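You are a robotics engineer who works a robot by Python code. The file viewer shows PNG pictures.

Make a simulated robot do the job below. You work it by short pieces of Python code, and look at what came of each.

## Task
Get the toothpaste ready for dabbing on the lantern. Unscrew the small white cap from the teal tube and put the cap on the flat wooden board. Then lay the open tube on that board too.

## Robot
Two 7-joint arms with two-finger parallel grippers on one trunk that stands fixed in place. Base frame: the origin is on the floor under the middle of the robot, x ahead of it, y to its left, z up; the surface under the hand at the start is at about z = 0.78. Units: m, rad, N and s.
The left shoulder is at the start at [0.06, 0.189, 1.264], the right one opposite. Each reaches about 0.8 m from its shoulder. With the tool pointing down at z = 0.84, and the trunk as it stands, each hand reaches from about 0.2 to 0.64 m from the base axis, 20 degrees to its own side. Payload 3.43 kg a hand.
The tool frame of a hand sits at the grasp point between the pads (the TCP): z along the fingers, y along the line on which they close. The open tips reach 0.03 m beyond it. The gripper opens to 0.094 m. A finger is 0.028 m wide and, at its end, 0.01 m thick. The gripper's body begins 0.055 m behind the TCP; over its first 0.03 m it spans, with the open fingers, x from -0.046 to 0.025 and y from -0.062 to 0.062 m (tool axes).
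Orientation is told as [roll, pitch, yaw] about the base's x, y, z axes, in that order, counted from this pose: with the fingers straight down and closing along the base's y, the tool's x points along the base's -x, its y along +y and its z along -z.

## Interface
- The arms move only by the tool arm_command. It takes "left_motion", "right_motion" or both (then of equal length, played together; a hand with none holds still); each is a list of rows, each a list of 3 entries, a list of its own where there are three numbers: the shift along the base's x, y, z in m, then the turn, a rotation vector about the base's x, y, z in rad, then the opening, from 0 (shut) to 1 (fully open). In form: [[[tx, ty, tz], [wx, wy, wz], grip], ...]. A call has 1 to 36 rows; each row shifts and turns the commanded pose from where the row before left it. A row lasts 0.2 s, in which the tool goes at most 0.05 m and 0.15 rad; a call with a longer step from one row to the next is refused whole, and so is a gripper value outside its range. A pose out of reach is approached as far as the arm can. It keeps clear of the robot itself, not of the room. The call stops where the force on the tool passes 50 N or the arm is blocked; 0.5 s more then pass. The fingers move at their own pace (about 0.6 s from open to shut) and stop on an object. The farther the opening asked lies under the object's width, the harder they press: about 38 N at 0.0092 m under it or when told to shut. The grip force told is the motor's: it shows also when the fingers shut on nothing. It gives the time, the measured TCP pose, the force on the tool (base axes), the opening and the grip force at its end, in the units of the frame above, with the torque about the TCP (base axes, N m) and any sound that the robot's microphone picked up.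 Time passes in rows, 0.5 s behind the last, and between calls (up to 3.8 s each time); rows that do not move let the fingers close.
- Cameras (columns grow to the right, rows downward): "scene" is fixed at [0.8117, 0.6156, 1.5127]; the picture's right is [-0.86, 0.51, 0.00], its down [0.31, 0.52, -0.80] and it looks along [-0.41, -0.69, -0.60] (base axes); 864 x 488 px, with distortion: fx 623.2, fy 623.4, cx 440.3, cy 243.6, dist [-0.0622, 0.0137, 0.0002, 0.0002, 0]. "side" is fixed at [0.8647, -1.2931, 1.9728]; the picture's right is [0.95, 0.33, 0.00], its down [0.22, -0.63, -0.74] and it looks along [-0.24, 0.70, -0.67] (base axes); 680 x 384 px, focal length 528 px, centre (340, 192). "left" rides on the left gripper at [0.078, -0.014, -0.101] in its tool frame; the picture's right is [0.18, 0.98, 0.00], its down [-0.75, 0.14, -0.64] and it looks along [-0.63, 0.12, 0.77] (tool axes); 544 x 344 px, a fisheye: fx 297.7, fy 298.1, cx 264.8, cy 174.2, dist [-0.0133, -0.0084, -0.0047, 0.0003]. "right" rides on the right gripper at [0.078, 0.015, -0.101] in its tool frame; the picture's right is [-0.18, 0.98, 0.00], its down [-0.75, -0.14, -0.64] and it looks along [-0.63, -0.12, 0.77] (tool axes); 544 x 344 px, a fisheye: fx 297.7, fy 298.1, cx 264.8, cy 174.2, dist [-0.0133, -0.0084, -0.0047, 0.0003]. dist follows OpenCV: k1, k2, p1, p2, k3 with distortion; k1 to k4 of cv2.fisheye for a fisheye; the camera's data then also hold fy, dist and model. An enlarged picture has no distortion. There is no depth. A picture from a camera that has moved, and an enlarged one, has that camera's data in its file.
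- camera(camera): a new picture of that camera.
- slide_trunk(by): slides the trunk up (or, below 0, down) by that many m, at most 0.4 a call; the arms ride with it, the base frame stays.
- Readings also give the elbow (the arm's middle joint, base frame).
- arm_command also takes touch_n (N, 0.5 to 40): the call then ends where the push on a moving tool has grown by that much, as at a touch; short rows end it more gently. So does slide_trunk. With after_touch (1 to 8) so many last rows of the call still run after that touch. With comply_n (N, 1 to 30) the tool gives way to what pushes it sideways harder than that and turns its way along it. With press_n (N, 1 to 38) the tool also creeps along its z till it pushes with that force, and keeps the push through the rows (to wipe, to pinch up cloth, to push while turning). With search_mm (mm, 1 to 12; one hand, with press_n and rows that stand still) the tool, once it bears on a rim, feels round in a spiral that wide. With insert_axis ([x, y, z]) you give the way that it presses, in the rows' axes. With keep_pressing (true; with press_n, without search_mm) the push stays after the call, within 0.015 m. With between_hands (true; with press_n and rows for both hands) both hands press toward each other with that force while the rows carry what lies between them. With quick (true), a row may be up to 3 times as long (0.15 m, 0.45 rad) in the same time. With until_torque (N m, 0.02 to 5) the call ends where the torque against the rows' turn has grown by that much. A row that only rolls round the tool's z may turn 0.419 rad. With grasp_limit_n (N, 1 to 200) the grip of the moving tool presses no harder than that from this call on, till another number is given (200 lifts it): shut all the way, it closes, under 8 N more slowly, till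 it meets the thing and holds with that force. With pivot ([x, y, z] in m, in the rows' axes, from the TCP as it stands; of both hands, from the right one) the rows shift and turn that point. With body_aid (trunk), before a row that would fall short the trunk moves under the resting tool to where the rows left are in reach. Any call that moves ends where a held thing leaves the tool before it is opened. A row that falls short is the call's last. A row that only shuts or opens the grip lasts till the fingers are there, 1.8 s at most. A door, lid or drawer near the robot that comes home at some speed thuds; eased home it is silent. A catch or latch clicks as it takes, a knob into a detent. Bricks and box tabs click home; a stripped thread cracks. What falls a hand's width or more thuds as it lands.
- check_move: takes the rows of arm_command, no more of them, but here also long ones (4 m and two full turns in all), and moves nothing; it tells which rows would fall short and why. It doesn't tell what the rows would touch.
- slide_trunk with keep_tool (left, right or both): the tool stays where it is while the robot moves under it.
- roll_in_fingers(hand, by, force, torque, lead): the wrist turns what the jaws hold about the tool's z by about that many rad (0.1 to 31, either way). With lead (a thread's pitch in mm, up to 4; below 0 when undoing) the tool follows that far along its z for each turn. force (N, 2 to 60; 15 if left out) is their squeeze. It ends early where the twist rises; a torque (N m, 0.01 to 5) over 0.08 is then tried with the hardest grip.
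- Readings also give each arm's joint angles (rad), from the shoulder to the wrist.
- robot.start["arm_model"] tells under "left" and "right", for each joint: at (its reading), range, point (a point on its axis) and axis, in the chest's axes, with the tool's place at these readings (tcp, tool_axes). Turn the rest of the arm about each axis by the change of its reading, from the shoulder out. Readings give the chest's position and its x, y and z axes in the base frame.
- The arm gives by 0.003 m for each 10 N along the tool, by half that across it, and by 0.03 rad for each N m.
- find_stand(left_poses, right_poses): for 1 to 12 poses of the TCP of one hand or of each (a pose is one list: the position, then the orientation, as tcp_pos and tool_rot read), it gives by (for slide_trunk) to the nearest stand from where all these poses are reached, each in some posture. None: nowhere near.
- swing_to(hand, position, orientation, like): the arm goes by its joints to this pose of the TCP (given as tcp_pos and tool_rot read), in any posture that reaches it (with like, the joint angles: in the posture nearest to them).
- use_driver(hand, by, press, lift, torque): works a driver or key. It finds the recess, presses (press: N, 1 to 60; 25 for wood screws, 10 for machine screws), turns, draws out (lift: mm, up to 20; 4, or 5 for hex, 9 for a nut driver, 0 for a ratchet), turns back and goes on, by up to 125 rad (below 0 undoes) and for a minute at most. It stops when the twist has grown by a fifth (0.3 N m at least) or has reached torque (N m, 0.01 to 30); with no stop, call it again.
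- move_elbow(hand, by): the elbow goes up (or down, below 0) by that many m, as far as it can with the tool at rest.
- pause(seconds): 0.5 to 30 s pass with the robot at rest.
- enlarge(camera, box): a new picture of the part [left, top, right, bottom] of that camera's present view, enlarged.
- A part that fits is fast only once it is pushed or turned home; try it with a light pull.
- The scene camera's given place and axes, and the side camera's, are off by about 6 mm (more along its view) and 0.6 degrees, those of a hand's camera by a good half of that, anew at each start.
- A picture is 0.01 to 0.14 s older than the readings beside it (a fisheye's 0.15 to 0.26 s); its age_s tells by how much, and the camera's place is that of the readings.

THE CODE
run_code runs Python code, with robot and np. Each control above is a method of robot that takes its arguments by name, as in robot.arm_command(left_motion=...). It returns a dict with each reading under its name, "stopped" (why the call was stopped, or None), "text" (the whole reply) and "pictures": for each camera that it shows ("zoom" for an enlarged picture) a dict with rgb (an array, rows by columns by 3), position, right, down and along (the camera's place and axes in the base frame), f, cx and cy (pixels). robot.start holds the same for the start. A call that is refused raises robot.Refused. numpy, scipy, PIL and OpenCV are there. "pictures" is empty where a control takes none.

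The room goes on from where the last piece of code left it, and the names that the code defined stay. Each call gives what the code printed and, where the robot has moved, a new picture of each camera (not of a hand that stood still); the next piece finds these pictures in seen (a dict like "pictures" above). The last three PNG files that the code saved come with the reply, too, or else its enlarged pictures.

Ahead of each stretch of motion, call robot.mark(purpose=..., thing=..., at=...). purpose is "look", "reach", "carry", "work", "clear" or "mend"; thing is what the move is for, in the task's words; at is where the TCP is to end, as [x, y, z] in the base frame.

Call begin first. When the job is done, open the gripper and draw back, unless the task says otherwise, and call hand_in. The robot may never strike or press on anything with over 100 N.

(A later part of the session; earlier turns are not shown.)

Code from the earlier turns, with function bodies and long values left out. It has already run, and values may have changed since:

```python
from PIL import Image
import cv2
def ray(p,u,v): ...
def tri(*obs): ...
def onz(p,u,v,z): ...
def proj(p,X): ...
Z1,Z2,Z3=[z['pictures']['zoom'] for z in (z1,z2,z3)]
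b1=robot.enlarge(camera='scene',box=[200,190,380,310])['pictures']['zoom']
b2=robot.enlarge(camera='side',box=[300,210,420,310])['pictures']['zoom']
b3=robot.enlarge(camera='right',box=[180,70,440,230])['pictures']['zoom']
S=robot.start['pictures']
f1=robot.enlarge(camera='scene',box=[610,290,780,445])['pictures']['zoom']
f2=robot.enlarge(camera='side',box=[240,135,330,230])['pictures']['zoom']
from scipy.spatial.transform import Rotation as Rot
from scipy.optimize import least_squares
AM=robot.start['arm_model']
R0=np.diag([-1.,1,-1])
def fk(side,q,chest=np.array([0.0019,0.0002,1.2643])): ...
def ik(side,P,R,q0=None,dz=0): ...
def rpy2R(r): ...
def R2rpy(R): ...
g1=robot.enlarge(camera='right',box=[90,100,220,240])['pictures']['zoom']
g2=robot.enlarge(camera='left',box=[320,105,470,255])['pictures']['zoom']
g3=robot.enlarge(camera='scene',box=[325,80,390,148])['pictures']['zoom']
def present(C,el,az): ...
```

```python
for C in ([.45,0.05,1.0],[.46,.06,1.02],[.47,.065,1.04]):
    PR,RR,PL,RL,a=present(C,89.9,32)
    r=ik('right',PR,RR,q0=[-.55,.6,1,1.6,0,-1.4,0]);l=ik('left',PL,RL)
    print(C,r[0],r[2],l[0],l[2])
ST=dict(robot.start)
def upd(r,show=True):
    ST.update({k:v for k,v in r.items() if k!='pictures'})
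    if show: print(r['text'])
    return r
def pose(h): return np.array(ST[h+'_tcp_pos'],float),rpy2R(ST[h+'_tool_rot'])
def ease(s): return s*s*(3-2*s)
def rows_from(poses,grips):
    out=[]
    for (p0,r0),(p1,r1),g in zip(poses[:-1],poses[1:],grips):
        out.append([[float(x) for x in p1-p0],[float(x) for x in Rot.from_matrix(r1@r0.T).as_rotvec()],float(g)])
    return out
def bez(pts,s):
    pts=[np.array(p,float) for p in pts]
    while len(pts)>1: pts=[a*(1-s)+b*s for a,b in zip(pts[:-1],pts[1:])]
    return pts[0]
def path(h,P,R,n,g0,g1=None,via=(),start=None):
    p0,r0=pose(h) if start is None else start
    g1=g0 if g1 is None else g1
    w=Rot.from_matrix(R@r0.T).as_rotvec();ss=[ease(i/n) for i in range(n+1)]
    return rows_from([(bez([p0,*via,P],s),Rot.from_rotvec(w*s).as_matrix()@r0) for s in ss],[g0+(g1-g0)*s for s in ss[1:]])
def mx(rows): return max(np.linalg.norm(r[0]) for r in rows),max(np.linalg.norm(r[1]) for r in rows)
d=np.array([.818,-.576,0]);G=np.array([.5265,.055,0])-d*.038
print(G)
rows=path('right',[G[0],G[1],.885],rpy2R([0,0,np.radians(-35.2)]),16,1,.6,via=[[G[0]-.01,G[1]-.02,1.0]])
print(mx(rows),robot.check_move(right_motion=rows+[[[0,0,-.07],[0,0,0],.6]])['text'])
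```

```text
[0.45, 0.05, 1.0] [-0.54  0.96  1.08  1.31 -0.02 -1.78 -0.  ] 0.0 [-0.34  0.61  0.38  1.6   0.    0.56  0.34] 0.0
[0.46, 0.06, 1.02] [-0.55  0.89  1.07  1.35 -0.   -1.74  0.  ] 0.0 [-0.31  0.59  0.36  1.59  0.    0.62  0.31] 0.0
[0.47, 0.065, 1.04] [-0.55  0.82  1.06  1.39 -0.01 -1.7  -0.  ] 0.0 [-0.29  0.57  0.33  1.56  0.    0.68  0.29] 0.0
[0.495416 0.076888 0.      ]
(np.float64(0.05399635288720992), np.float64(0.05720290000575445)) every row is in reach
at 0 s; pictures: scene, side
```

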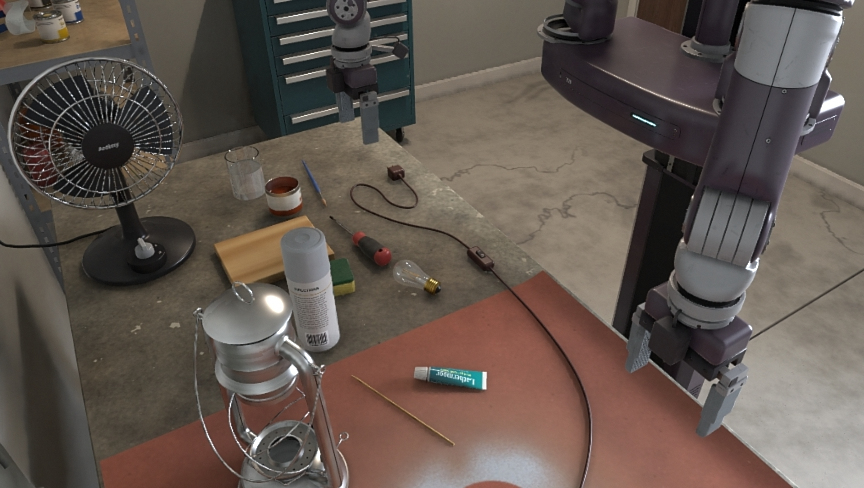

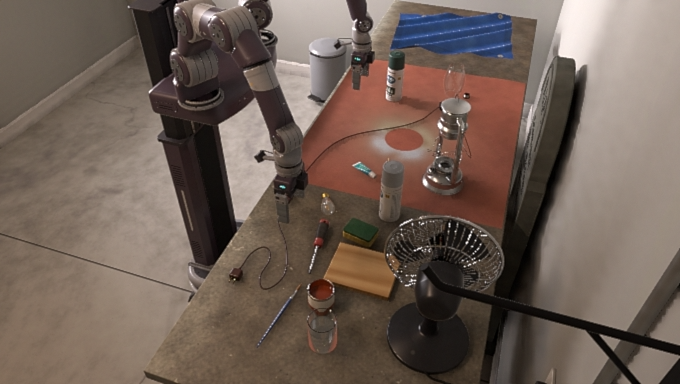

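```python
H=[G[0],G[1],.87]
rows=path('right',H,rpy2R([0,0,np.radians(-35.2)]),18,1,.6,via=[[G[0]-.01,G[1]-.02,1.0]])
print(mx(rows))
robot.mark(purpose='reach',thing='teal tube',at=[float(G[0]),float(G[1]),.818])
r=upd(robot.arm_command(right_motion=rows))
h1=robot.enlarge(camera='right',box=[160,30,400,230])['pictures']['zoom']
h2=robot.enlarge(camera='scene',box=[380,305,510,410])['pictures']['zoom']
h3=robot.enlarge(camera='side',box=[335,130,400,190])['pictures']['zoom']
HP=pose('right')
```

```text
(np.float64(0.047994402095591096), np.float64(0.050902894464288063))
time: 4.5
left_tcp_pos: [0.3732, 0.3648, 0.9923]
left_tool_rot: [-0.002, 0.002, -0.001]
left_force: [-0.4, -0.3, 0.4]
left_ft_torque: [-0.01, 0.02, 0.04]
left_finger_gap: 0.0941
left_grip_force: 0.1
left_joint angles: [0.511, 0.557, 0.51, 1.759, -0.002, 0.314, -0.51]
left_elbow: [0.2687, 0.3049, 1.4439]
right_tcp_pos: [0.4935, 0.0768, 0.8723]
right_tool_rot: [-0.004, -0.004, -0.613]
right_force: [0.6, 0.6, 1.0]
right_ft_torque: [0.03, -0.03, 0.02]
right_finger_gap: 0.058
right_grip_force: 0.1
right_joint angles: [-0.552, 1.243, 0.447, 0.745, -0.007, 0.705, 1.169]
right_elbow: [0.3172, -0.0296, 1.2634]
right joints allow a turn about the tool's z of: [1.745, -4.014]
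trunk travel left (down, up): [-0.836, 0.154]
chest position: [0.0013, 0.0019, 1.2643]
chest axes: [[1.0, 0.0, -0.002], [0.0, 1.0, -0.0014], [0.002, 0.0014, 1.0]]
at 5 s; pictures: scene, right, side, 057_zoom.png, 058_zoom.png, 059_zoom.png
```

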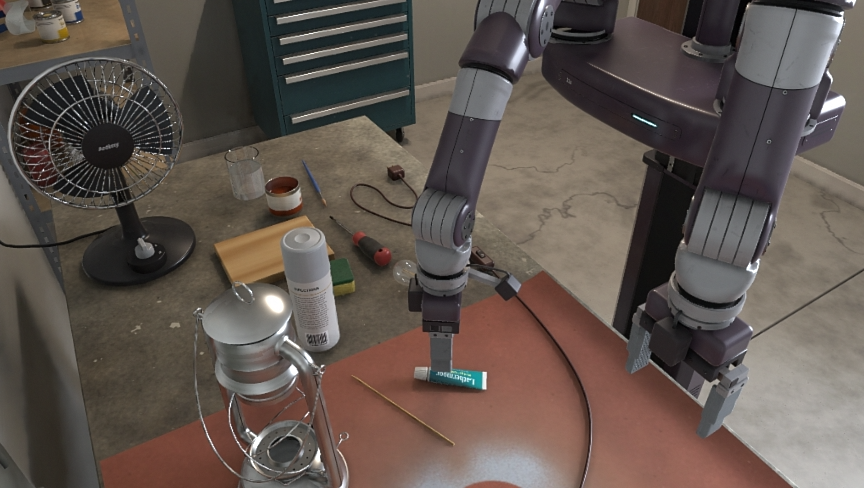

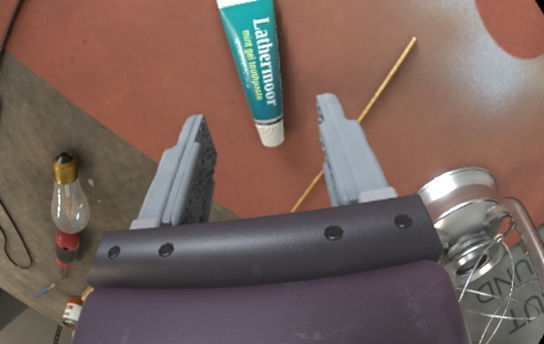

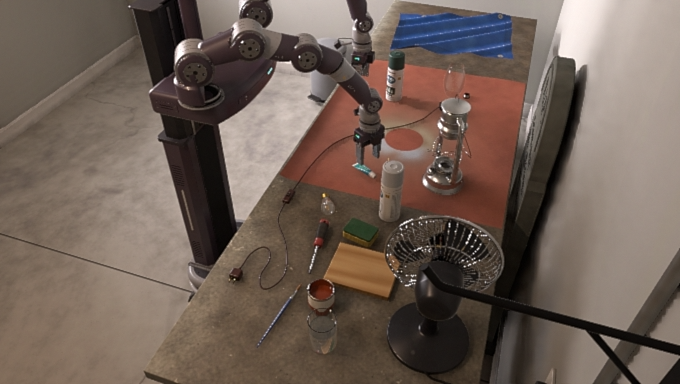

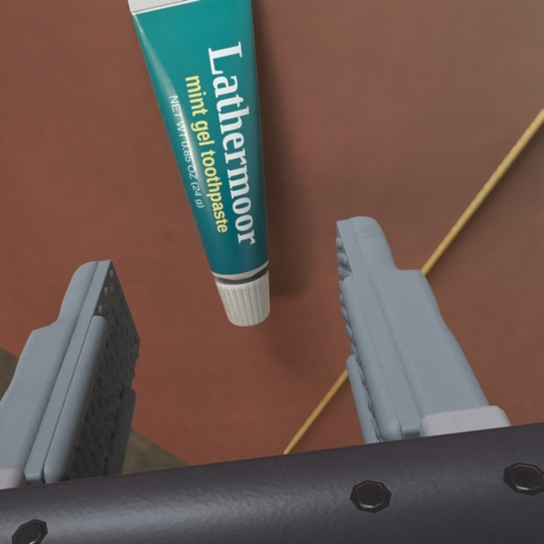

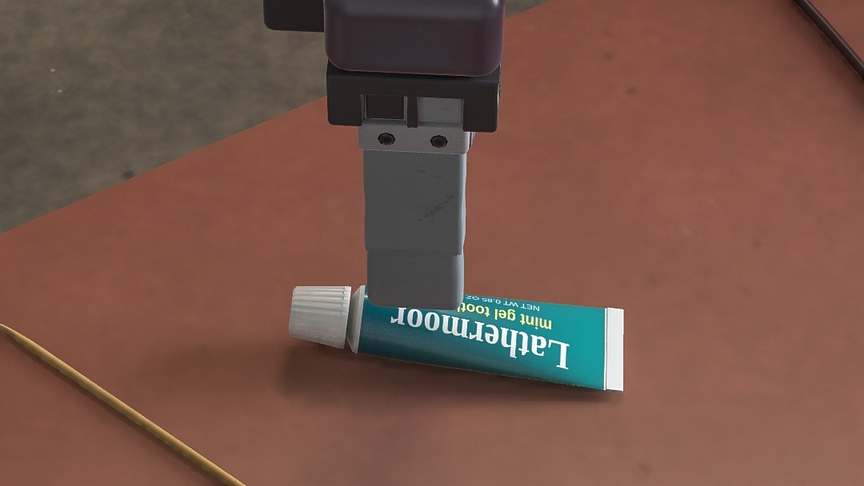

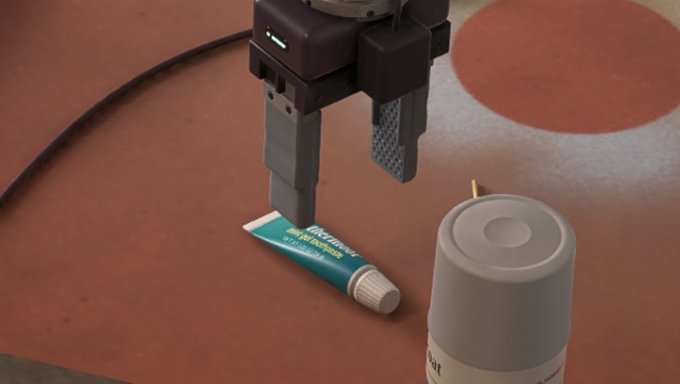

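```python
def tips(h,ps=None,gap=None):
    P,R=pose(h) if ps is None else ps;g=(ST[h+'_finger_gap'] if gap is None else gap)/2
    return np.array([P+R@np.array([x,s*(g+t),.03]) for s in (1,-1) for x,t in ((.012,0),(-.012,0),(-.012,.009),(.012,.009))])
def over(p,polys,name,k=2,crop=None):
    im=cv2.resize(p['rgb'],None,fx=k,fy=k,interpolation=cv2.INTER_CUBIC)
    for X in polys:
        uv=(proj(p,X))*k
        cv2.polylines(im,[np.round(uv*16).astype(np.int32)],True,(255,255,0),1,cv2.LINE_AA,4)
    if crop: im=im[crop[1]*k:crop[3]*k,crop[0]*k:crop[2]*k]
    Image.fromarray(im).save(name)
T=tips('right')
for p,n in ((h1,'a.png'),(h2,'b.png'),(h3,'c.png')):
    print(proj(p,T).round(1).tolist());over(p,[T[:4],T[4:]],n)
```

```text
[[346.8, 233.5], [352.0, 315.5], [386.1, 310.3], [384.7, 227.1], [115.7, 272.5], [142.5, 347.4], [111.6, 352.1], [81.8, 278.2]]
[[433.4, 296.6], [355.5, 291.9], [352.8, 314.4], [431.4, 319.2], [445.8, 159.5], [371.7, 155.2], [374.1, 135.2], [447.6, 139.4]]
[[371.3, 169.1], [399.1, 191.4], [412.1, 185.3], [384.3, 163.2], [286.2, 208.1], [313.7, 231.0], [300.2, 237.2], [272.8, 214.3]]
at 5 s; pictures: a.png, b.png, c.png
```

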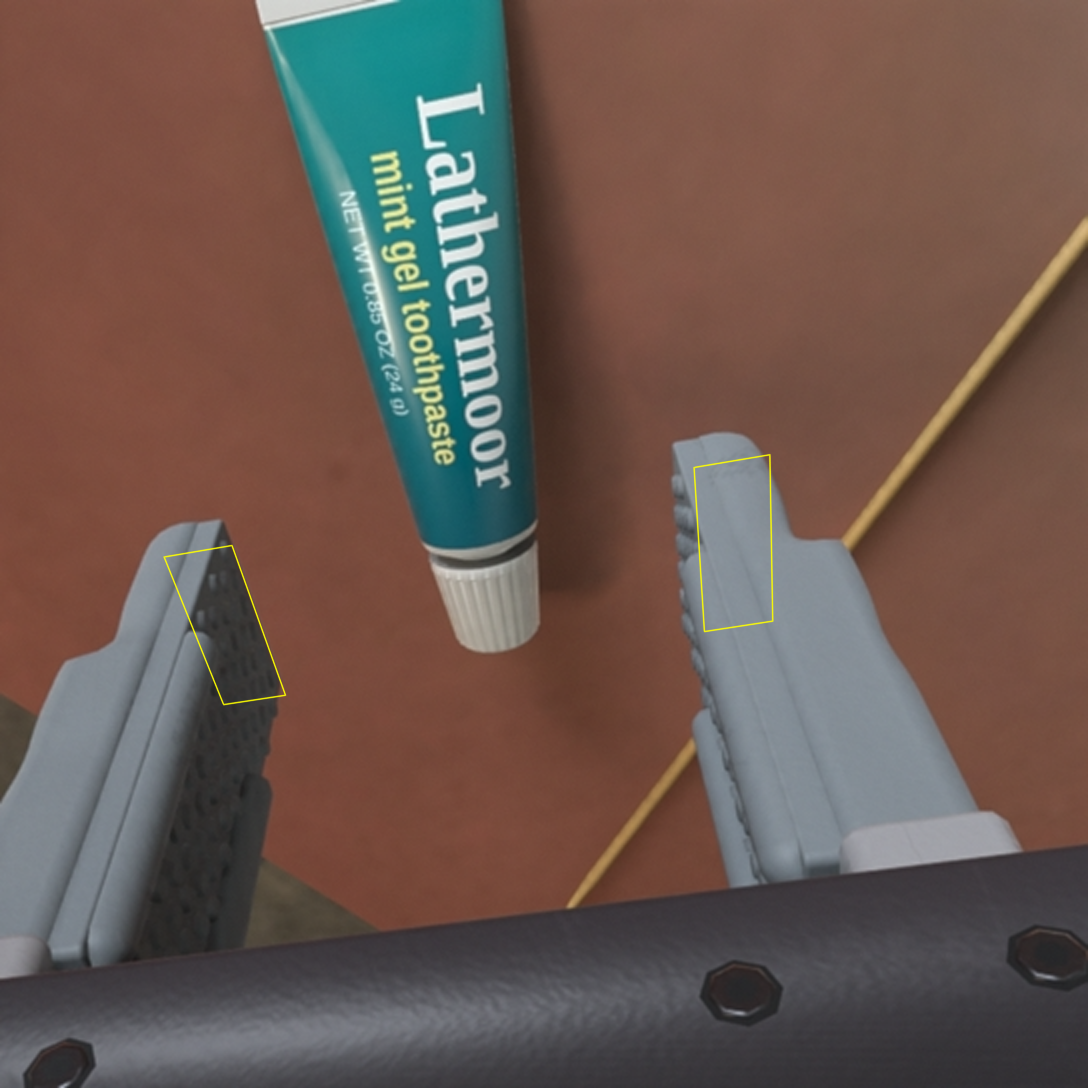

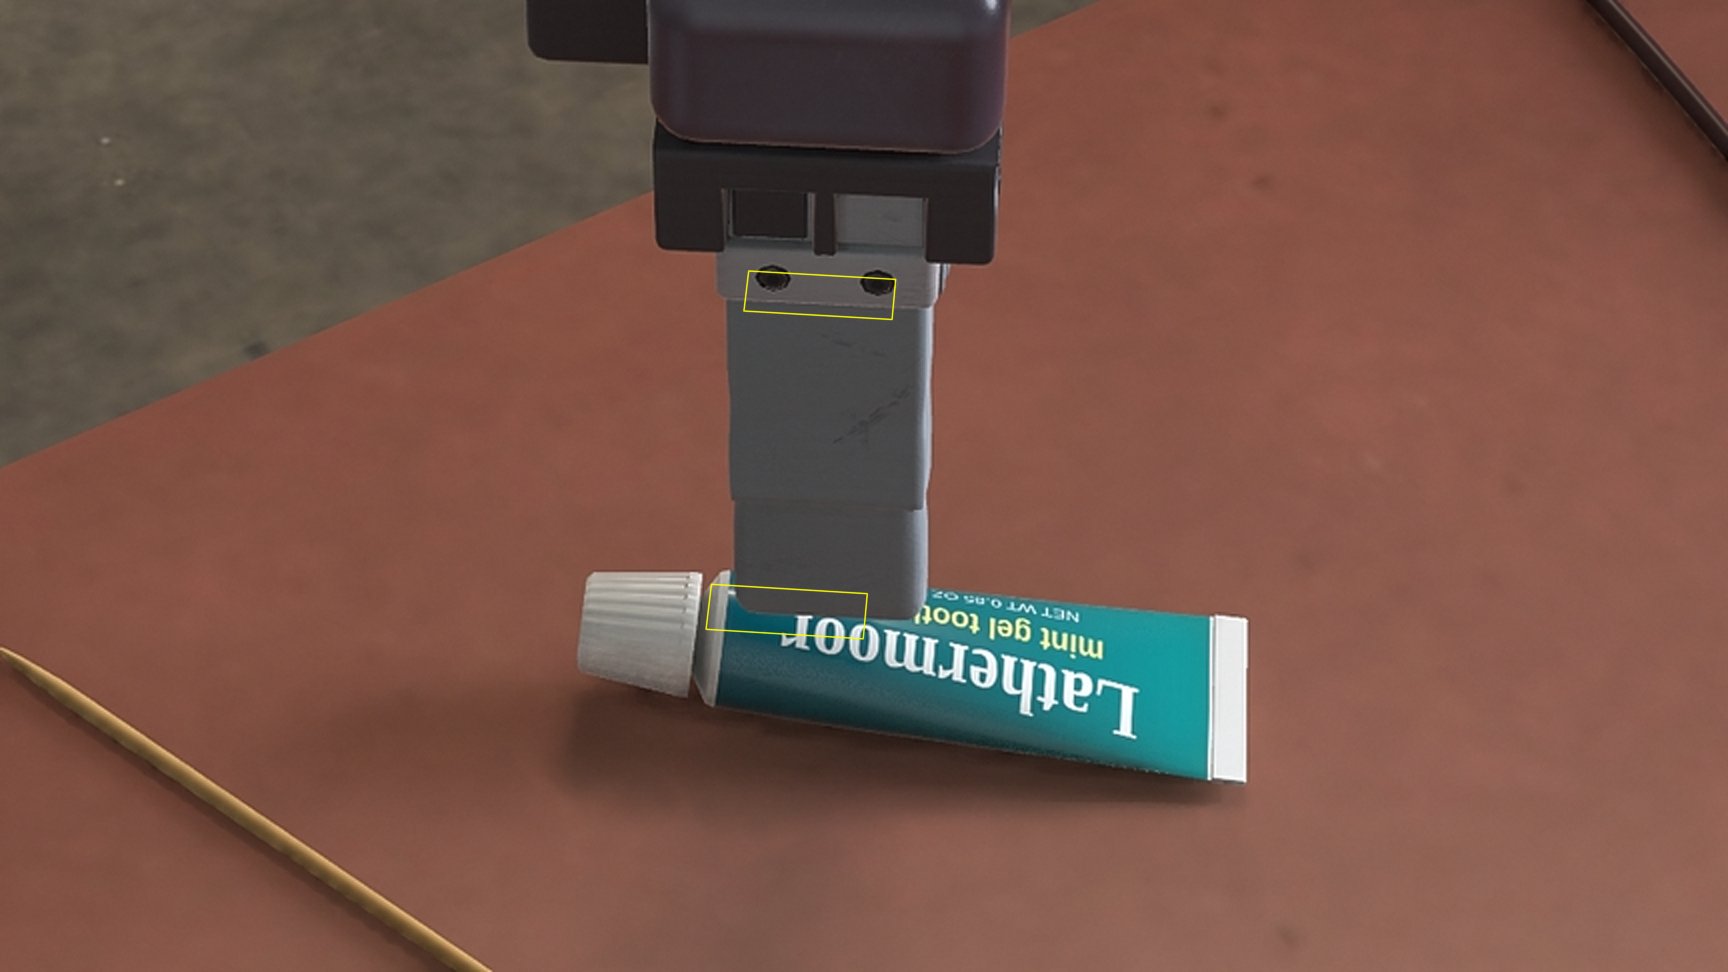

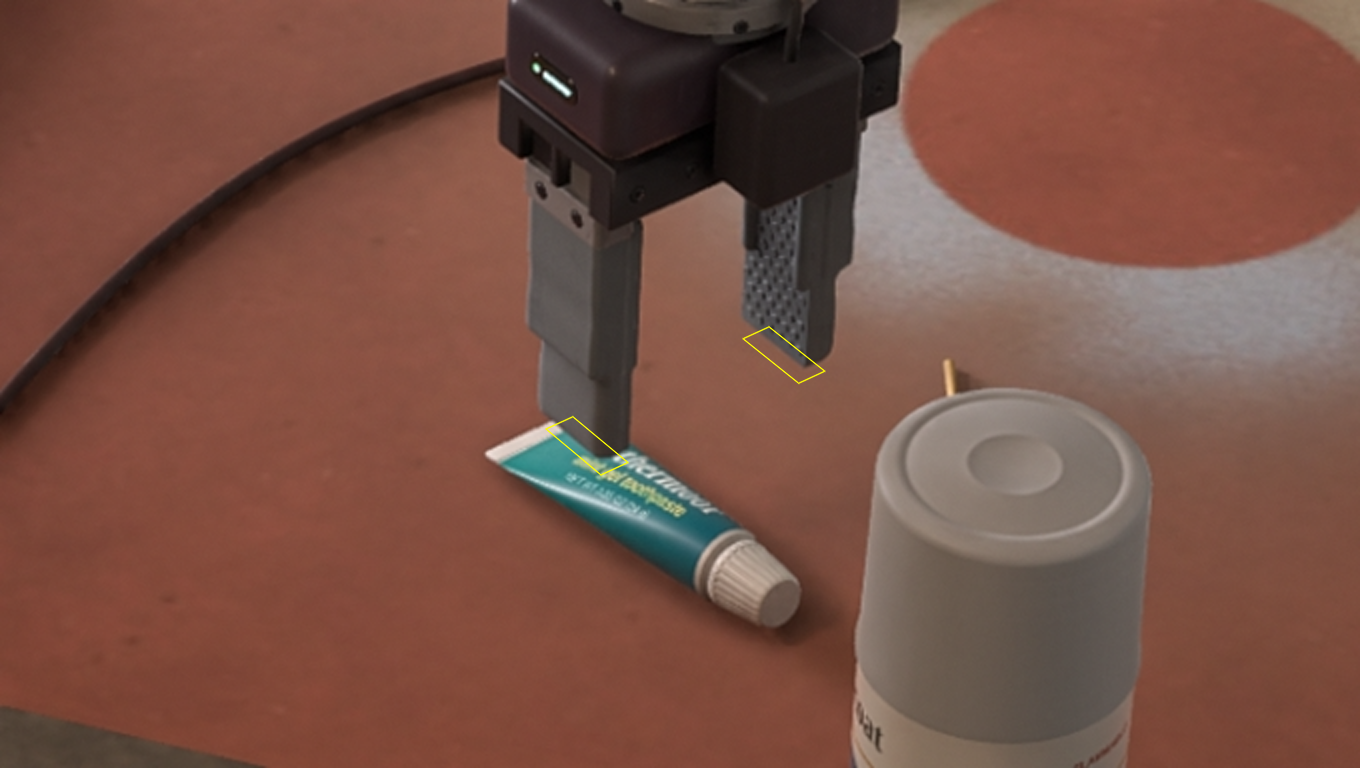

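```python
h4=robot.enlarge(camera='right',box=[190,0,350,160])['pictures']['zoom']
def sp(h): return np.array(robot.start[h+'_tcp_pos']),rpy2R(robot.start[h+'_tool_rot'])
def tp(ps,x,y,z=.03): return ps[0]+ps[1]@np.array([x,y,z])
SR,SL=sp('right'),sp('left')
known=[('right',h1,336.5,221,tp(HP,.014,.0287)),('right',h1,111,259.5,tp(HP,.014,-.0287)),('right',h1,139.5,346,tp(HP,-.014,-.0287)),
('right',g1,369,103,tp(SR,.014,-.047)),('right',g1,429,240,tp(SR,-.014,-.047)),('right',b3,328,168,tp(SR,.014,.047)),
('left',g2,124,104,tp(SL,.014,.047)),('left',g2,70,222,tp(SL,-.014,.047)),
('scene',g3,320,309,tp(SR,-.014,-.047)),('scene',g3,412,286,tp(SR,.014,-.047)),
('scene',f1,228,256,tp(SL,-.014,-.047)),('scene',f1,279,225,tp(SL,.014,-.047)),
('side',h3,371.5,157.5,tp(HP,.014,.0287)),('side',h3,404,183,tp(HP,-.014,.0287)),('side',f2,416,255,tp(SR,-.014,.047)),
('scene',h2,415,308,tp(HP,0,.0375,.029))]
ties={'crimpA':[('scene',Z1,703,201),('side',Z2,218,149),('left',Z3,281,188)],
'crimpB':[('scene',Z1,702,333),('side',Z2,294,113),('left',Z3,377,252)],
'crimpA2':[('scene',Z1,673,197),('side',Z2,228,156),('left',Z3,276,201),('right',h1,132,15)],
'capend':[('scene',Z1,166,203),('side',Z2,439,261)],
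'sd':[('scene',b1,597,109),('side',b2,146,244),('right',b3,111,174)],
'brush':[('scene',b1,581,67),('side',b2,116,282),('right',b3,54,174)],
'bNR':[('scene',b1,497,103),('side',b2,201,262),('right',b3,108,246)],
'bNL':[('scene',b1,613,256),('side',b2,266,126),('right',b3,322,212)],
'bFR':[('scene',b1,123,220),('side',b2,451,320)],
'can':[('scene',b1,484,195),('side',Z2,615,155)]}
CN=['scene','side','left','right'];CX=np.zeros((4,6))
def cor(n,p,cx=None):
    x=(CX if cx is None else cx)[CN.index(n)];B=np.stack([p['right'],p['down'],p['along']],1);B2=B@Rot.from_rotvec(x[3:]).as_matrix()
    q=dict(p);q.update(position=p['position']+B@x[:3],right=B2[:,0],down=B2[:,1],along=B2[:,2]);return q
def err(p,u,v,X):
    o,dd=ray(p,u,v);return np.cross(X-o,dd)
def bundle():
    global CX
    X0=np.array([tri(*[o[1:] for o in t])[0] for t in ties.values()])
    sg=np.array([[.005,.005,.009,.008,.008,.008]]*2+[[.0025,.0025,.004,.004,.004,.004]]*2)
    w={'scene':.0006,'side':.001,'left':.0004,'right':.0004}
    def f(x):
        cx=x[:24].reshape(4,6);X=x[24:].reshape(-1,3);r=[(cx/sg).ravel()]
        for n,p,u,v,P in known: r.append(err(cor(n,p,cx),u,v,P)/w[n])
        for (k,t),P in zip(ties.items(),X):
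            for n,p,u,v in t: r.append(err(cor(n,p,cx),u,v,P)/(.003 if k in('bNR','bNL','bFR') else .0008))
        return np.concatenate(r)
    s=least_squares(f,np.r_[np.zeros(24),X0.ravel()],x_scale=.001,diff_step=None,loss='soft_l1')
    CX=s.x[:24].reshape(4,6);print(CX.round(4),s.cost)
    print([round(float(np.linalg.norm(err(cor(n,p),u,v,P)))*1000,1) for n,p,u,v,P in known])
    for k,t in ties.items(): print(k,tri(*[(cor(n,p),u,v) for n,p,u,v in t]))
bundle()
```

```text
[[-0.0031  0.0039  0.002  -0.0002 -0.0014  0.012 ]
 [-0.0019  0.0012  0.0026 -0.0028  0.0008 -0.0058]
 [-0.0016 -0.0015  0.0028  0.0014  0.0005  0.0059]
 [ 0.0017  0.0017 -0.0047 -0.0046 -0.0048 -0.002 ]] 28.882685250426043
[0.3, 0.9, 1.6, 1.2, 0.8, 1.2, 0.1, 0.2, 0.7, 0.2, 0.5, 1.2, 0.3, 0.1, 0.7, 2.0]
crimpA (array([0.4297, 0.099 , 0.7812]), [0.0003, 0.0001, 0.0003])
crimpB (array([0.4498, 0.1279, 0.7818]), [0.0001, 0.0001, 0.0002])
crimpA2 (array([0.4348, 0.0952, 0.782 ]), [0.0005, 0.0002, 0.0004, 0.0007])
capend (array([0.5285, 0.0513, 0.7931]), [0.0002, 0.0002])
sd (array([ 0.4684, -0.4108,  0.7854]), [0.0003, 0.0004, 0.0004])
brush (array([ 0.4609, -0.4494,  0.7854]), [0.001, 0.0011, 0.0015])
bNR (array([ 0.5156, -0.4234,  0.7982]), [0.0007, 0.0017, 0.0019])
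bNL (array([ 0.516 , -0.2778,  0.7963]), [0.0007, 0.0009, 0.0008])
bFR (array([ 0.7039, -0.4165,  0.8045]), [0.0002, 0.0002])
can (array([ 0.6193, -0.1003,  0.984 ]), [0.0001, 0.0001])
at 5 s; pictures: 061_zoom.png
```

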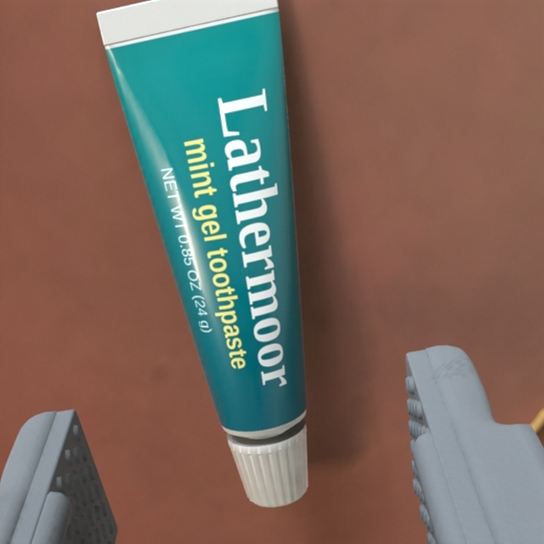

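```python
print('shoulder',onz(cor('right',h4),264.5,420.5,.7915),onz(cor('scene',Z1),280,217,.7915))
d=np.array([.819,-.574,0]);G=np.array([.5285,.0513,0])-d*.0355;G[2]=.8135
robot.mark(purpose='reach',thing='teal tube',at=G.tolist())
r=upd(robot.arm_command(right_motion=path('right',G,rpy2R([0,0,np.radians(-35.0)]),7,.6,.48)))
h5=robot.enlarge(camera='right',box=[170,0,360,190])['pictures']['zoom']
h6=robot.enlarge(camera='scene',box=[400,345,500,410])['pictures']['zoom']
h7=robot.enlarge(camera='side',box=[335,150,395,190])['pictures']['zoom']
```

```text
shoulder [0.5107 0.062  0.7915] [0.5102 0.0654 0.7915]
time: 6.4
left_tcp_pos: [0.3732, 0.3648, 0.9922]
left_tool_rot: [-0.002, 0.002, -0.001]
left_force: [0.4, -0.2, 0.3]
left_ft_torque: [0.0, -0.03, 0.0]
left_finger_gap: 0.0941
left_grip_force: 0.1
left_joint angles: [0.511, 0.557, 0.511, 1.759, -0.002, 0.314, -0.511]
left_elbow: [0.2687, 0.3049, 1.4439]
right_tcp_pos: [0.5006, 0.072, 0.8125]
right_tool_rot: [-0.004, 0.001, -0.613]
right_force: [0.9, 0.0, -0.1]
right_ft_torque: [-0.02, -0.01, -0.01]
right_finger_gap: 0.0441
right_grip_force: 0.0
right_joint angles: [-0.534, 1.529, 0.316, 0.557, 0.002, 0.742, 1.145]
right_elbow: [0.3217, -0.0337, 1.1917]
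right joints allow a turn about the tool's z of: [1.745, -4.014]
trunk travel left (down, up): [-0.836, 0.154]
chest position: [0.0014, 0.0019, 1.2643]
chest axes: [[1.0, 0.0, -0.002], [0.0, 1.0, -0.0014], [0.002, 0.0014, 1.0]]
at 6 s; pictures: scene, right, side, 063_zoom.png, 064_zoom.png, 065_zoom.png
```

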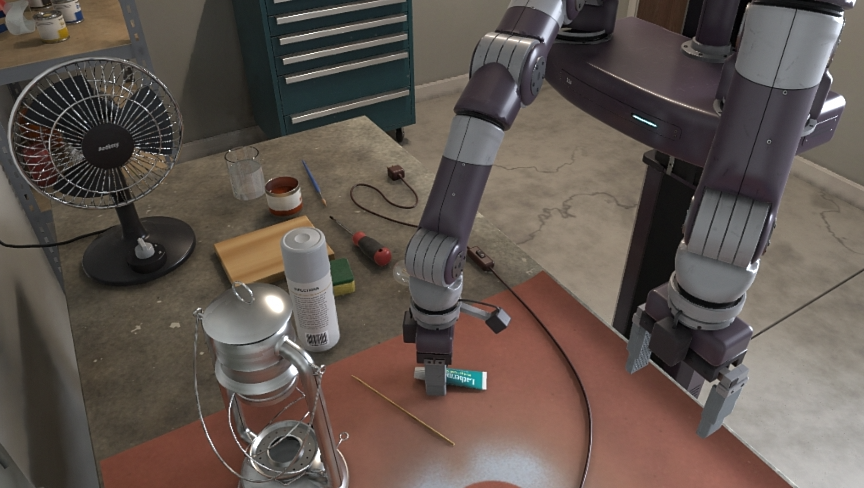

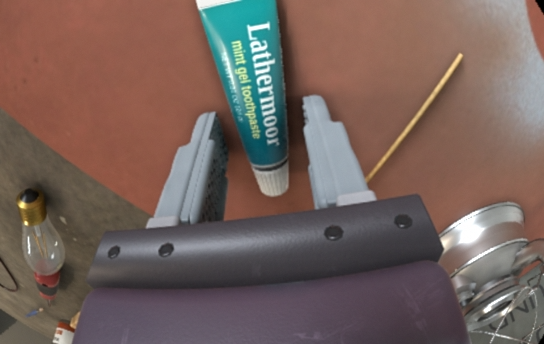

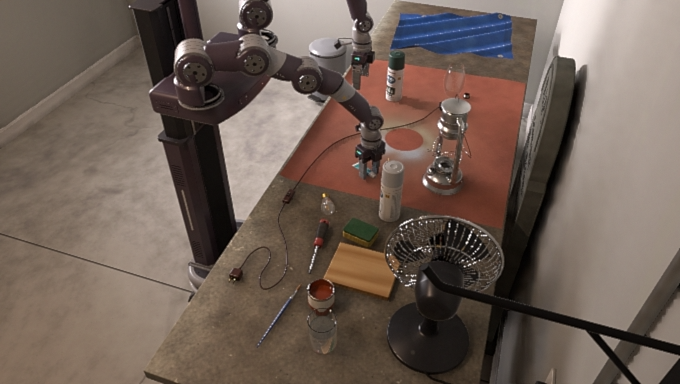

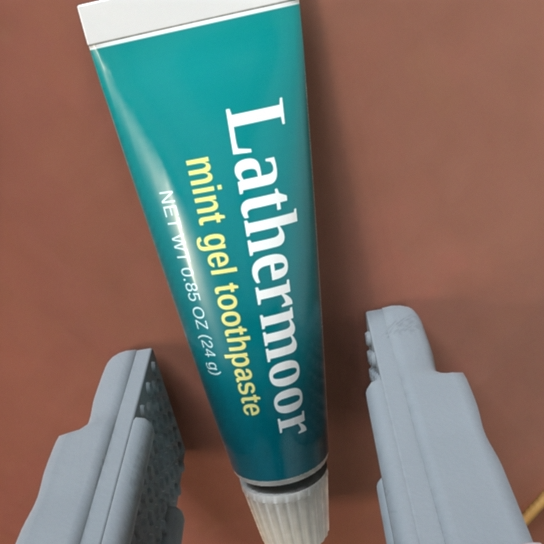

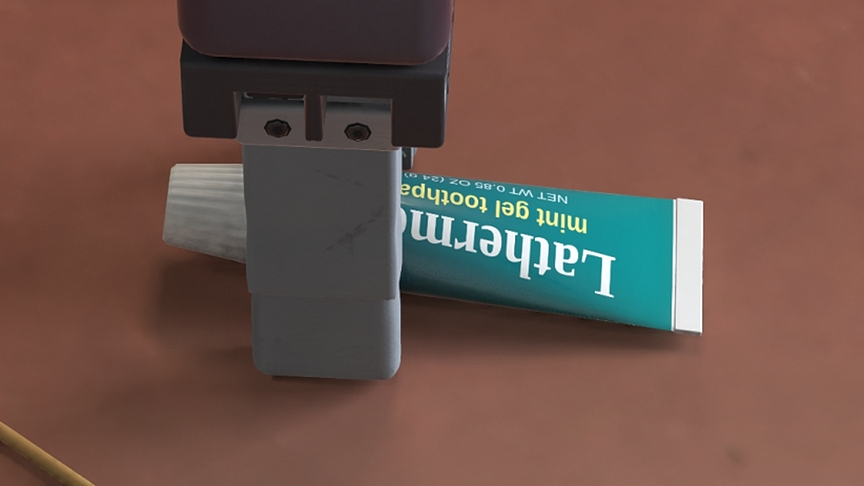

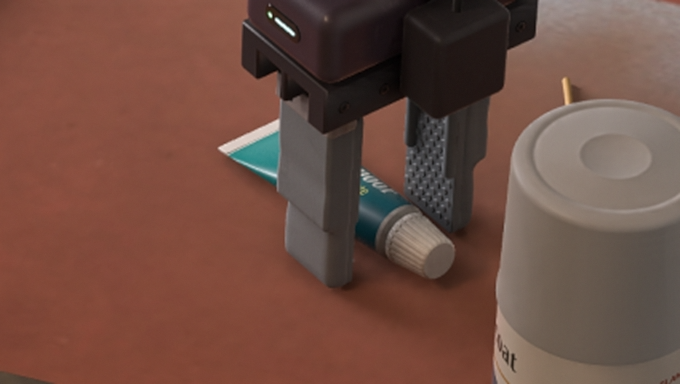

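```python
Z=[0,0,0]
r=upd(robot.arm_command(right_motion=[[Z,Z,0.0]],grasp_limit_n=8))
h5=robot.enlarge(camera='right',box=[160,0,370,210])['pictures']['zoom']
h6=robot.enlarge(camera='scene',box=[400,345,500,410])['pictures']['zoom']
h7=robot.enlarge(camera='side',box=[335,150,395,190])['pictures']['zoom']
GP=pose('right')
```

```text
time: 8.0
left_tcp_pos: [0.3732, 0.3648, 0.9923]
left_tool_rot: [-0.002, 0.002, -0.001]
left_force: [-0.3, -0.1, 0.7]
left_mean force: [0.09, 0.15, 0.22]
left_ft_torque: [-0.03, 0.02, 0.0]
left_finger_gap: 0.0941
left_grip_force: 0.0
left_joint angles: [0.511, 0.557, 0.511, 1.759, -0.002, 0.314, -0.51]
left_elbow: [0.2687, 0.3049, 1.4439]
right_tcp_pos: [0.5003, 0.0725, 0.813]
right_tool_rot: [0.004, 0.003, -0.612]
right_force: [0.1, -1.1, -0.1]
right_mean force: [-0.08, -0.02, 0.31]
right_ft_torque: [-0.01, 0.01, 0.01]
right_finger_gap: 0.0255
right_grip_force: 8.5
right_joint angles: [-0.534, 1.517, 0.326, 0.565, 0.01, 0.728, 1.14]
right_elbow: [0.3199, -0.0347, 1.1975]
right joints allow a turn about the tool's z of: [1.745, -4.014]
trunk travel left (down, up): [-0.836, 0.154]
chest position: [0.0014, 0.0019, 1.2643]
chest axes: [[1.0, 0.0, -0.002], [0.0, 1.0, -0.0014], [0.002, 0.0014, 1.0]]
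at 8 s; pictures: scene, right, side, 068_zoom.png, 069_zoom.png, 070_zoom.png
```

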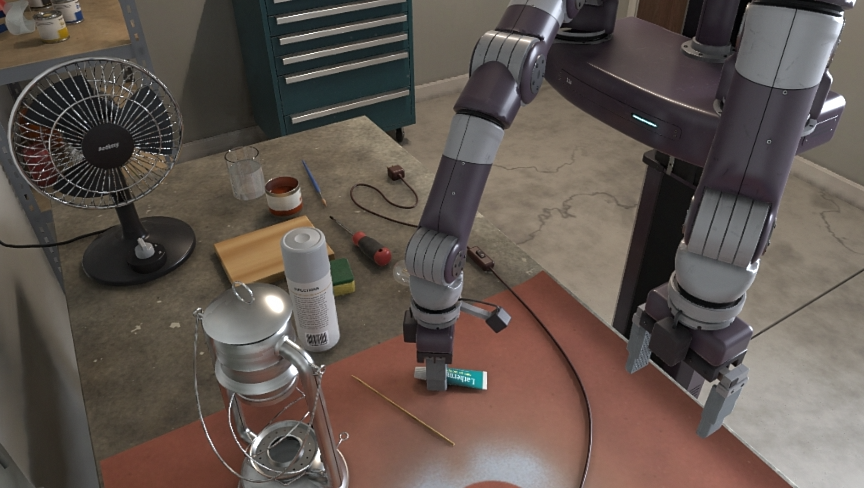

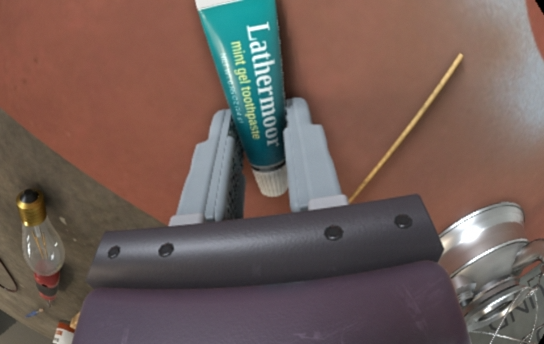

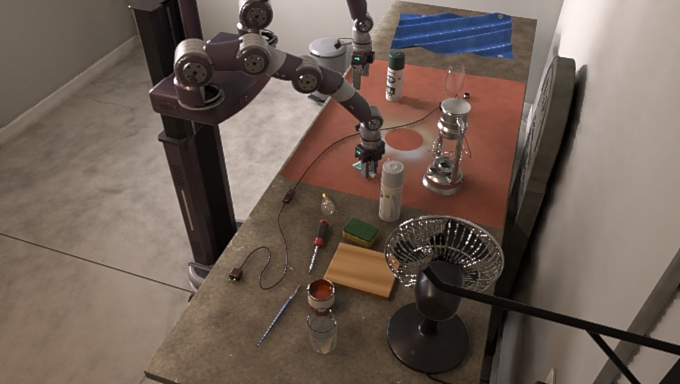

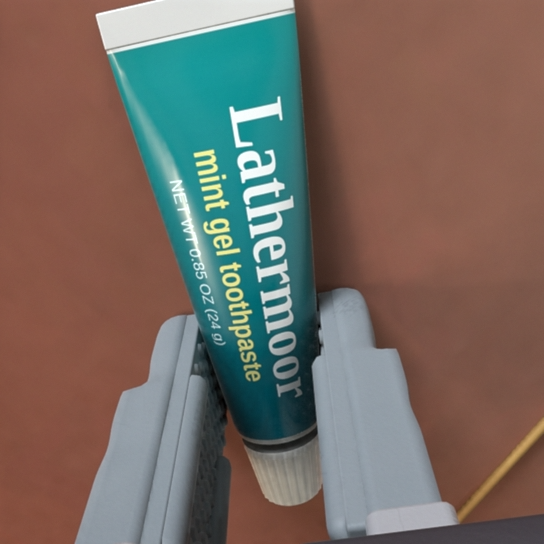

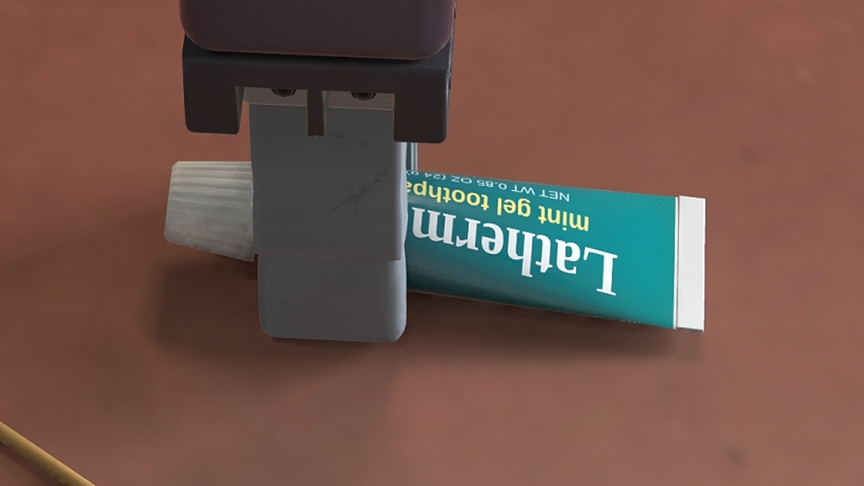

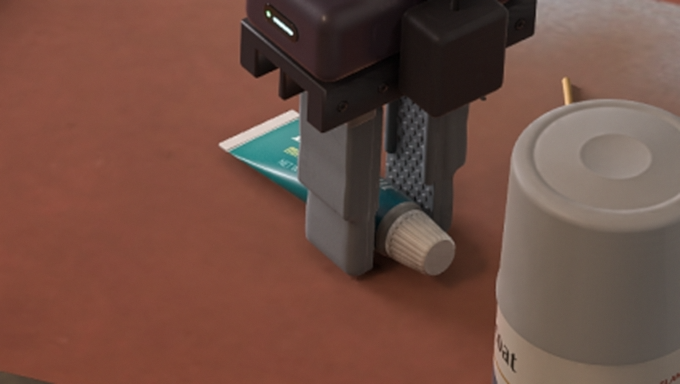

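```python
ce=tri((cor('scene',h6),167,201),(cor('side',h7),439,259));print(ce)
cA=tri((cor('scene',h6),706,199),(cor('side',h7),218,147))[0];cB=tri((cor('scene',h6),704,329),(cor('side',h7),294,111))[0]
ce_t=GP[1].T@(ce[0]-GP[0]);cr_t=GP[1].T@((cA+cB)/2-GP[0]);ax_t=(ce_t-cr_t)/np.linalg.norm(ce_t-cr_t);print(ce_t,cr_t,ax_t)
def Rz(a): return Rot.from_euler('z',a).as_matrix()
def Ry(a): return Rot.from_euler('y',a).as_matrix()
az=np.radians(31.0);el=np.radians(84);C=np.array([.46,.052,1.02])
RR=Rz(az)@Ry(-el)@R0;PR=C-RR@ce_t
p0,r0=pose('right');spin=-.612-az;n=24
def clip(s,a,b): return ease(min(1,max(0,(s-a)/(b-a))))
ps=[(p0,r0)]
for i in range(1,n+1):
    s=clip(i/n,0,.9);t=clip(i/n,.12,.9)
    ps.append((bez([p0,p0+[0,0,.12],PR],s),Rz(az)@Ry(-el*t)@Rz(spin*(1-t))@R0))
rr=rows_from(ps,[0]*n)
l0,lr0=pose('left');PL=C+[0,0,.065];RL=rpy2R([0,0,az]);w=Rot.from_matrix(RL@lr0.T).as_rotvec()
pl=[(bez([l0,[.42,.22,1.11],PL],clip(i/n,.42,1)),Rot.from_rotvec(w*clip(i/n,.42,1)).as_matrix()@lr0) for i in range(n+1)]
lr=rows_from(pl,[1-.58*clip(i/n,.42,1) for i in range(1,n+1)])
print(mx(rr),mx(lr))
q=ST['right_joint angles']
for i in range(0,n+1,3):
    q,e1,e2=ik('right',*ps[i],q0=q);print(i,q,e2,ps[i][0].round(3),'cam',tp(ps[i],.1,.015,-.11).round(3),'crimp',tp(ps[i],*cr_t).round(3),'L',pl[i][0].round(3))
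print(robot.check_move(right_motion=rr,left_motion=lr)['text'])
```

```text
(array([0.5283, 0.0515, 0.7938]), [0.0002, 0.0002])
[-0.03504008 -0.00117873  0.0190904 ] [ 0.07346884 -0.00123774  0.03101584] [-9.94014702e-01  5.40574154e-04 -1.09245048e-01]
(np.float64(0.013275787691864391), np.float64(0.14916364135412677)) (np.float64(0.03638066231430874), np.float64(0.0580557098799041))
0 [-0.53  1.54  0.3   0.55  0.01  0.75  1.14] 0.0 [0.5   0.072 0.813] cam [0.427 0.142 0.923] crimp [0.439 0.114 0.782] L [0.373 0.365 0.992]
3 [-0.54  1.48  0.33  0.59  0.    0.74  1.15] 0.0 [0.5   0.072 0.825] cam [0.427 0.142 0.935] crimp [0.439 0.114 0.794] L [0.373 0.365 0.992]
6 [-0.54  1.23  0.5   0.79  0.    0.52  1.06] 0.0 [0.498 0.071 0.856] cam [0.409 0.129 0.961] crimp [0.437 0.109 0.821] L [0.373 0.365 0.992]
9 [-0.54  0.91  0.75  1.03  0.03  0.08  0.83] 0.0 [0.492 0.068 0.894] cam [0.371 0.096 0.977] crimp [0.434 0.098 0.848] L [0.373 0.365 0.992]
12 [-0.54  0.68  0.98  1.23 -0.01 -0.45  0.6 ] 0.0 [0.48  0.062 0.931] cam [0.335 0.055 0.966] crimp [0.436 0.083 0.867] L [0.378 0.35  1.004]
15 [-0.54  0.6   1.18  1.28 -0.   -0.97  0.33] 0.0 [0.464 0.054 0.96 ] cam [0.32  0.021 0.937] crimp [0.445 0.069 0.884] L [0.399 0.28  1.048]
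18 [-0.54  0.64  1.31  1.22  0.   -1.36  0.11] 0.0 [0.449 0.046 0.979] cam [0.323 0.001 0.911] crimp [0.455 0.058 0.9  ] L [0.427 0.182 1.082]
21 [-0.55  0.7   1.36  1.16  0.01 -1.54  0.  ] 0.0 [0.44  0.041 0.987] cam [ 0.329 -0.007  0.9  ] crimp [0.46  0.052 0.91 ] L [0.45  0.092 1.089]
24 [-0.55  0.7   1.36  1.16  0.01 -1.54  0.  ] 0.0 [0.44  0.041 0.987] cam [ 0.33  -0.008  0.899] crimp [0.46  0.052 0.911] L [0.46  0.052 1.085]
every row is in reach
at 8 s; pictures: scene, side
```

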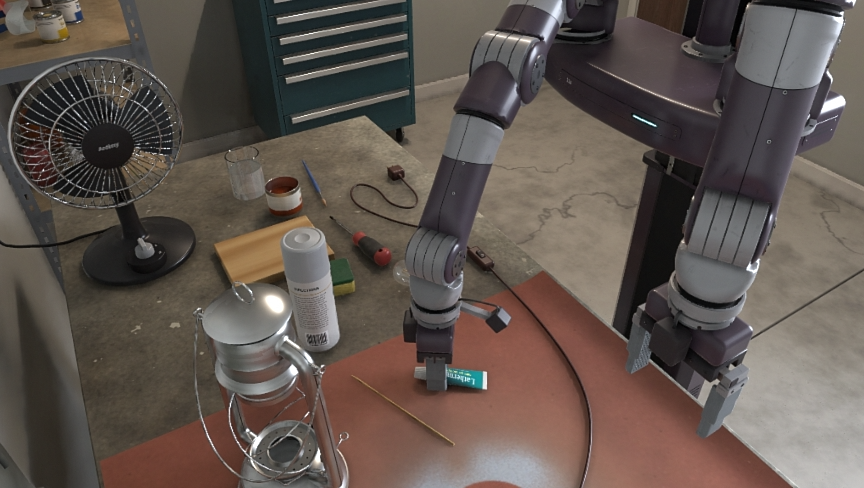

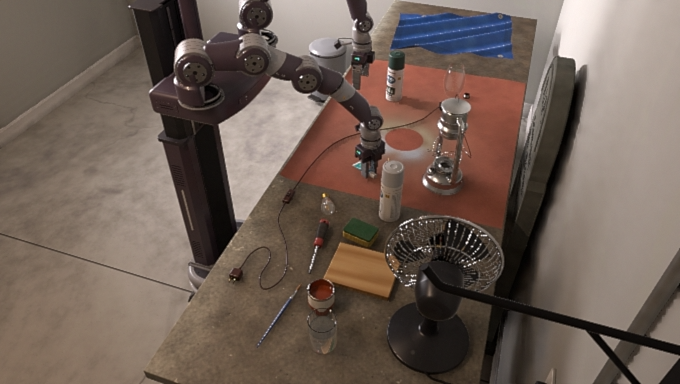

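```python
robot.mark(purpose='carry',thing='teal tube',at=PR.tolist())
r=upd(robot.arm_command(right_motion=rr,left_motion=lr))
def zoom(cam,X,half,pics=None):
    p=S[cam] if cam in('scene','side') else robot.camera(camera=cam)['pictures'][cam]
    u,v=proj(p,np.array(X,float))[0];H_,W_=p['rgb'].shape[:2]
    return robot.enlarge(camera=cam,box=[int(max(0,u-half)),int(max(0,v-half)),int(min(W_,u+half)),int(min(H_,v+half))])['pictures']['zoom']
k1=zoom('scene',C-[0,0,.03],65);k2=zoom('side',C-[0,0,.03],32);k3=zoom('left',C,80)
```

```text
time: 14.2
left_tcp_pos: [0.4599, 0.0519, 1.0863]
left_tool_rot: [0.003, -0.007, 0.542]
left_force: [0.0, -0.2, -0.8]
left_ft_torque: [0.01, 0.02, -0.02]
left_finger_gap: 0.0389
left_grip_force: 0.1
left_joint angles: [-0.337, 0.522, 0.337, 1.599, -0.01, 0.682, 0.887]
left_elbow: [0.2716, 0.115, 1.4789]
right_tcp_pos: [0.441, 0.0407, 0.9872]
right_tool_rot: [0.025, -1.464, 0.512]
right_force: [0.8, 0.4, 0.3]
right_ft_torque: [-0.03, 0.02, 0.0]
right_finger_gap: 0.0255
right_grip_force: 8.2
right_joint angles: [-0.552, 0.682, 1.384, 1.147, 0.01, -1.536, 0.003]
right_elbow: [0.2477, -0.0715, 1.2828]
left joints allow a turn about the tool's z of: [3.84, -2.094]
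right joints allow a turn about the tool's z of: [2.967, -2.967]
trunk travel left (down, up): [-0.836, 0.154]
chest position: [0.001, 0.0002, 1.2639]
chest axes: [[1.0, 0.0, -0.0016], [0.0, 1.0, -0.0002], [0.0016, 0.0002, 1.0]]
at 14 s; pictures: scene, right, left, side, 075_zoom.png, 076_zoom.png, 078_zoom.png
```

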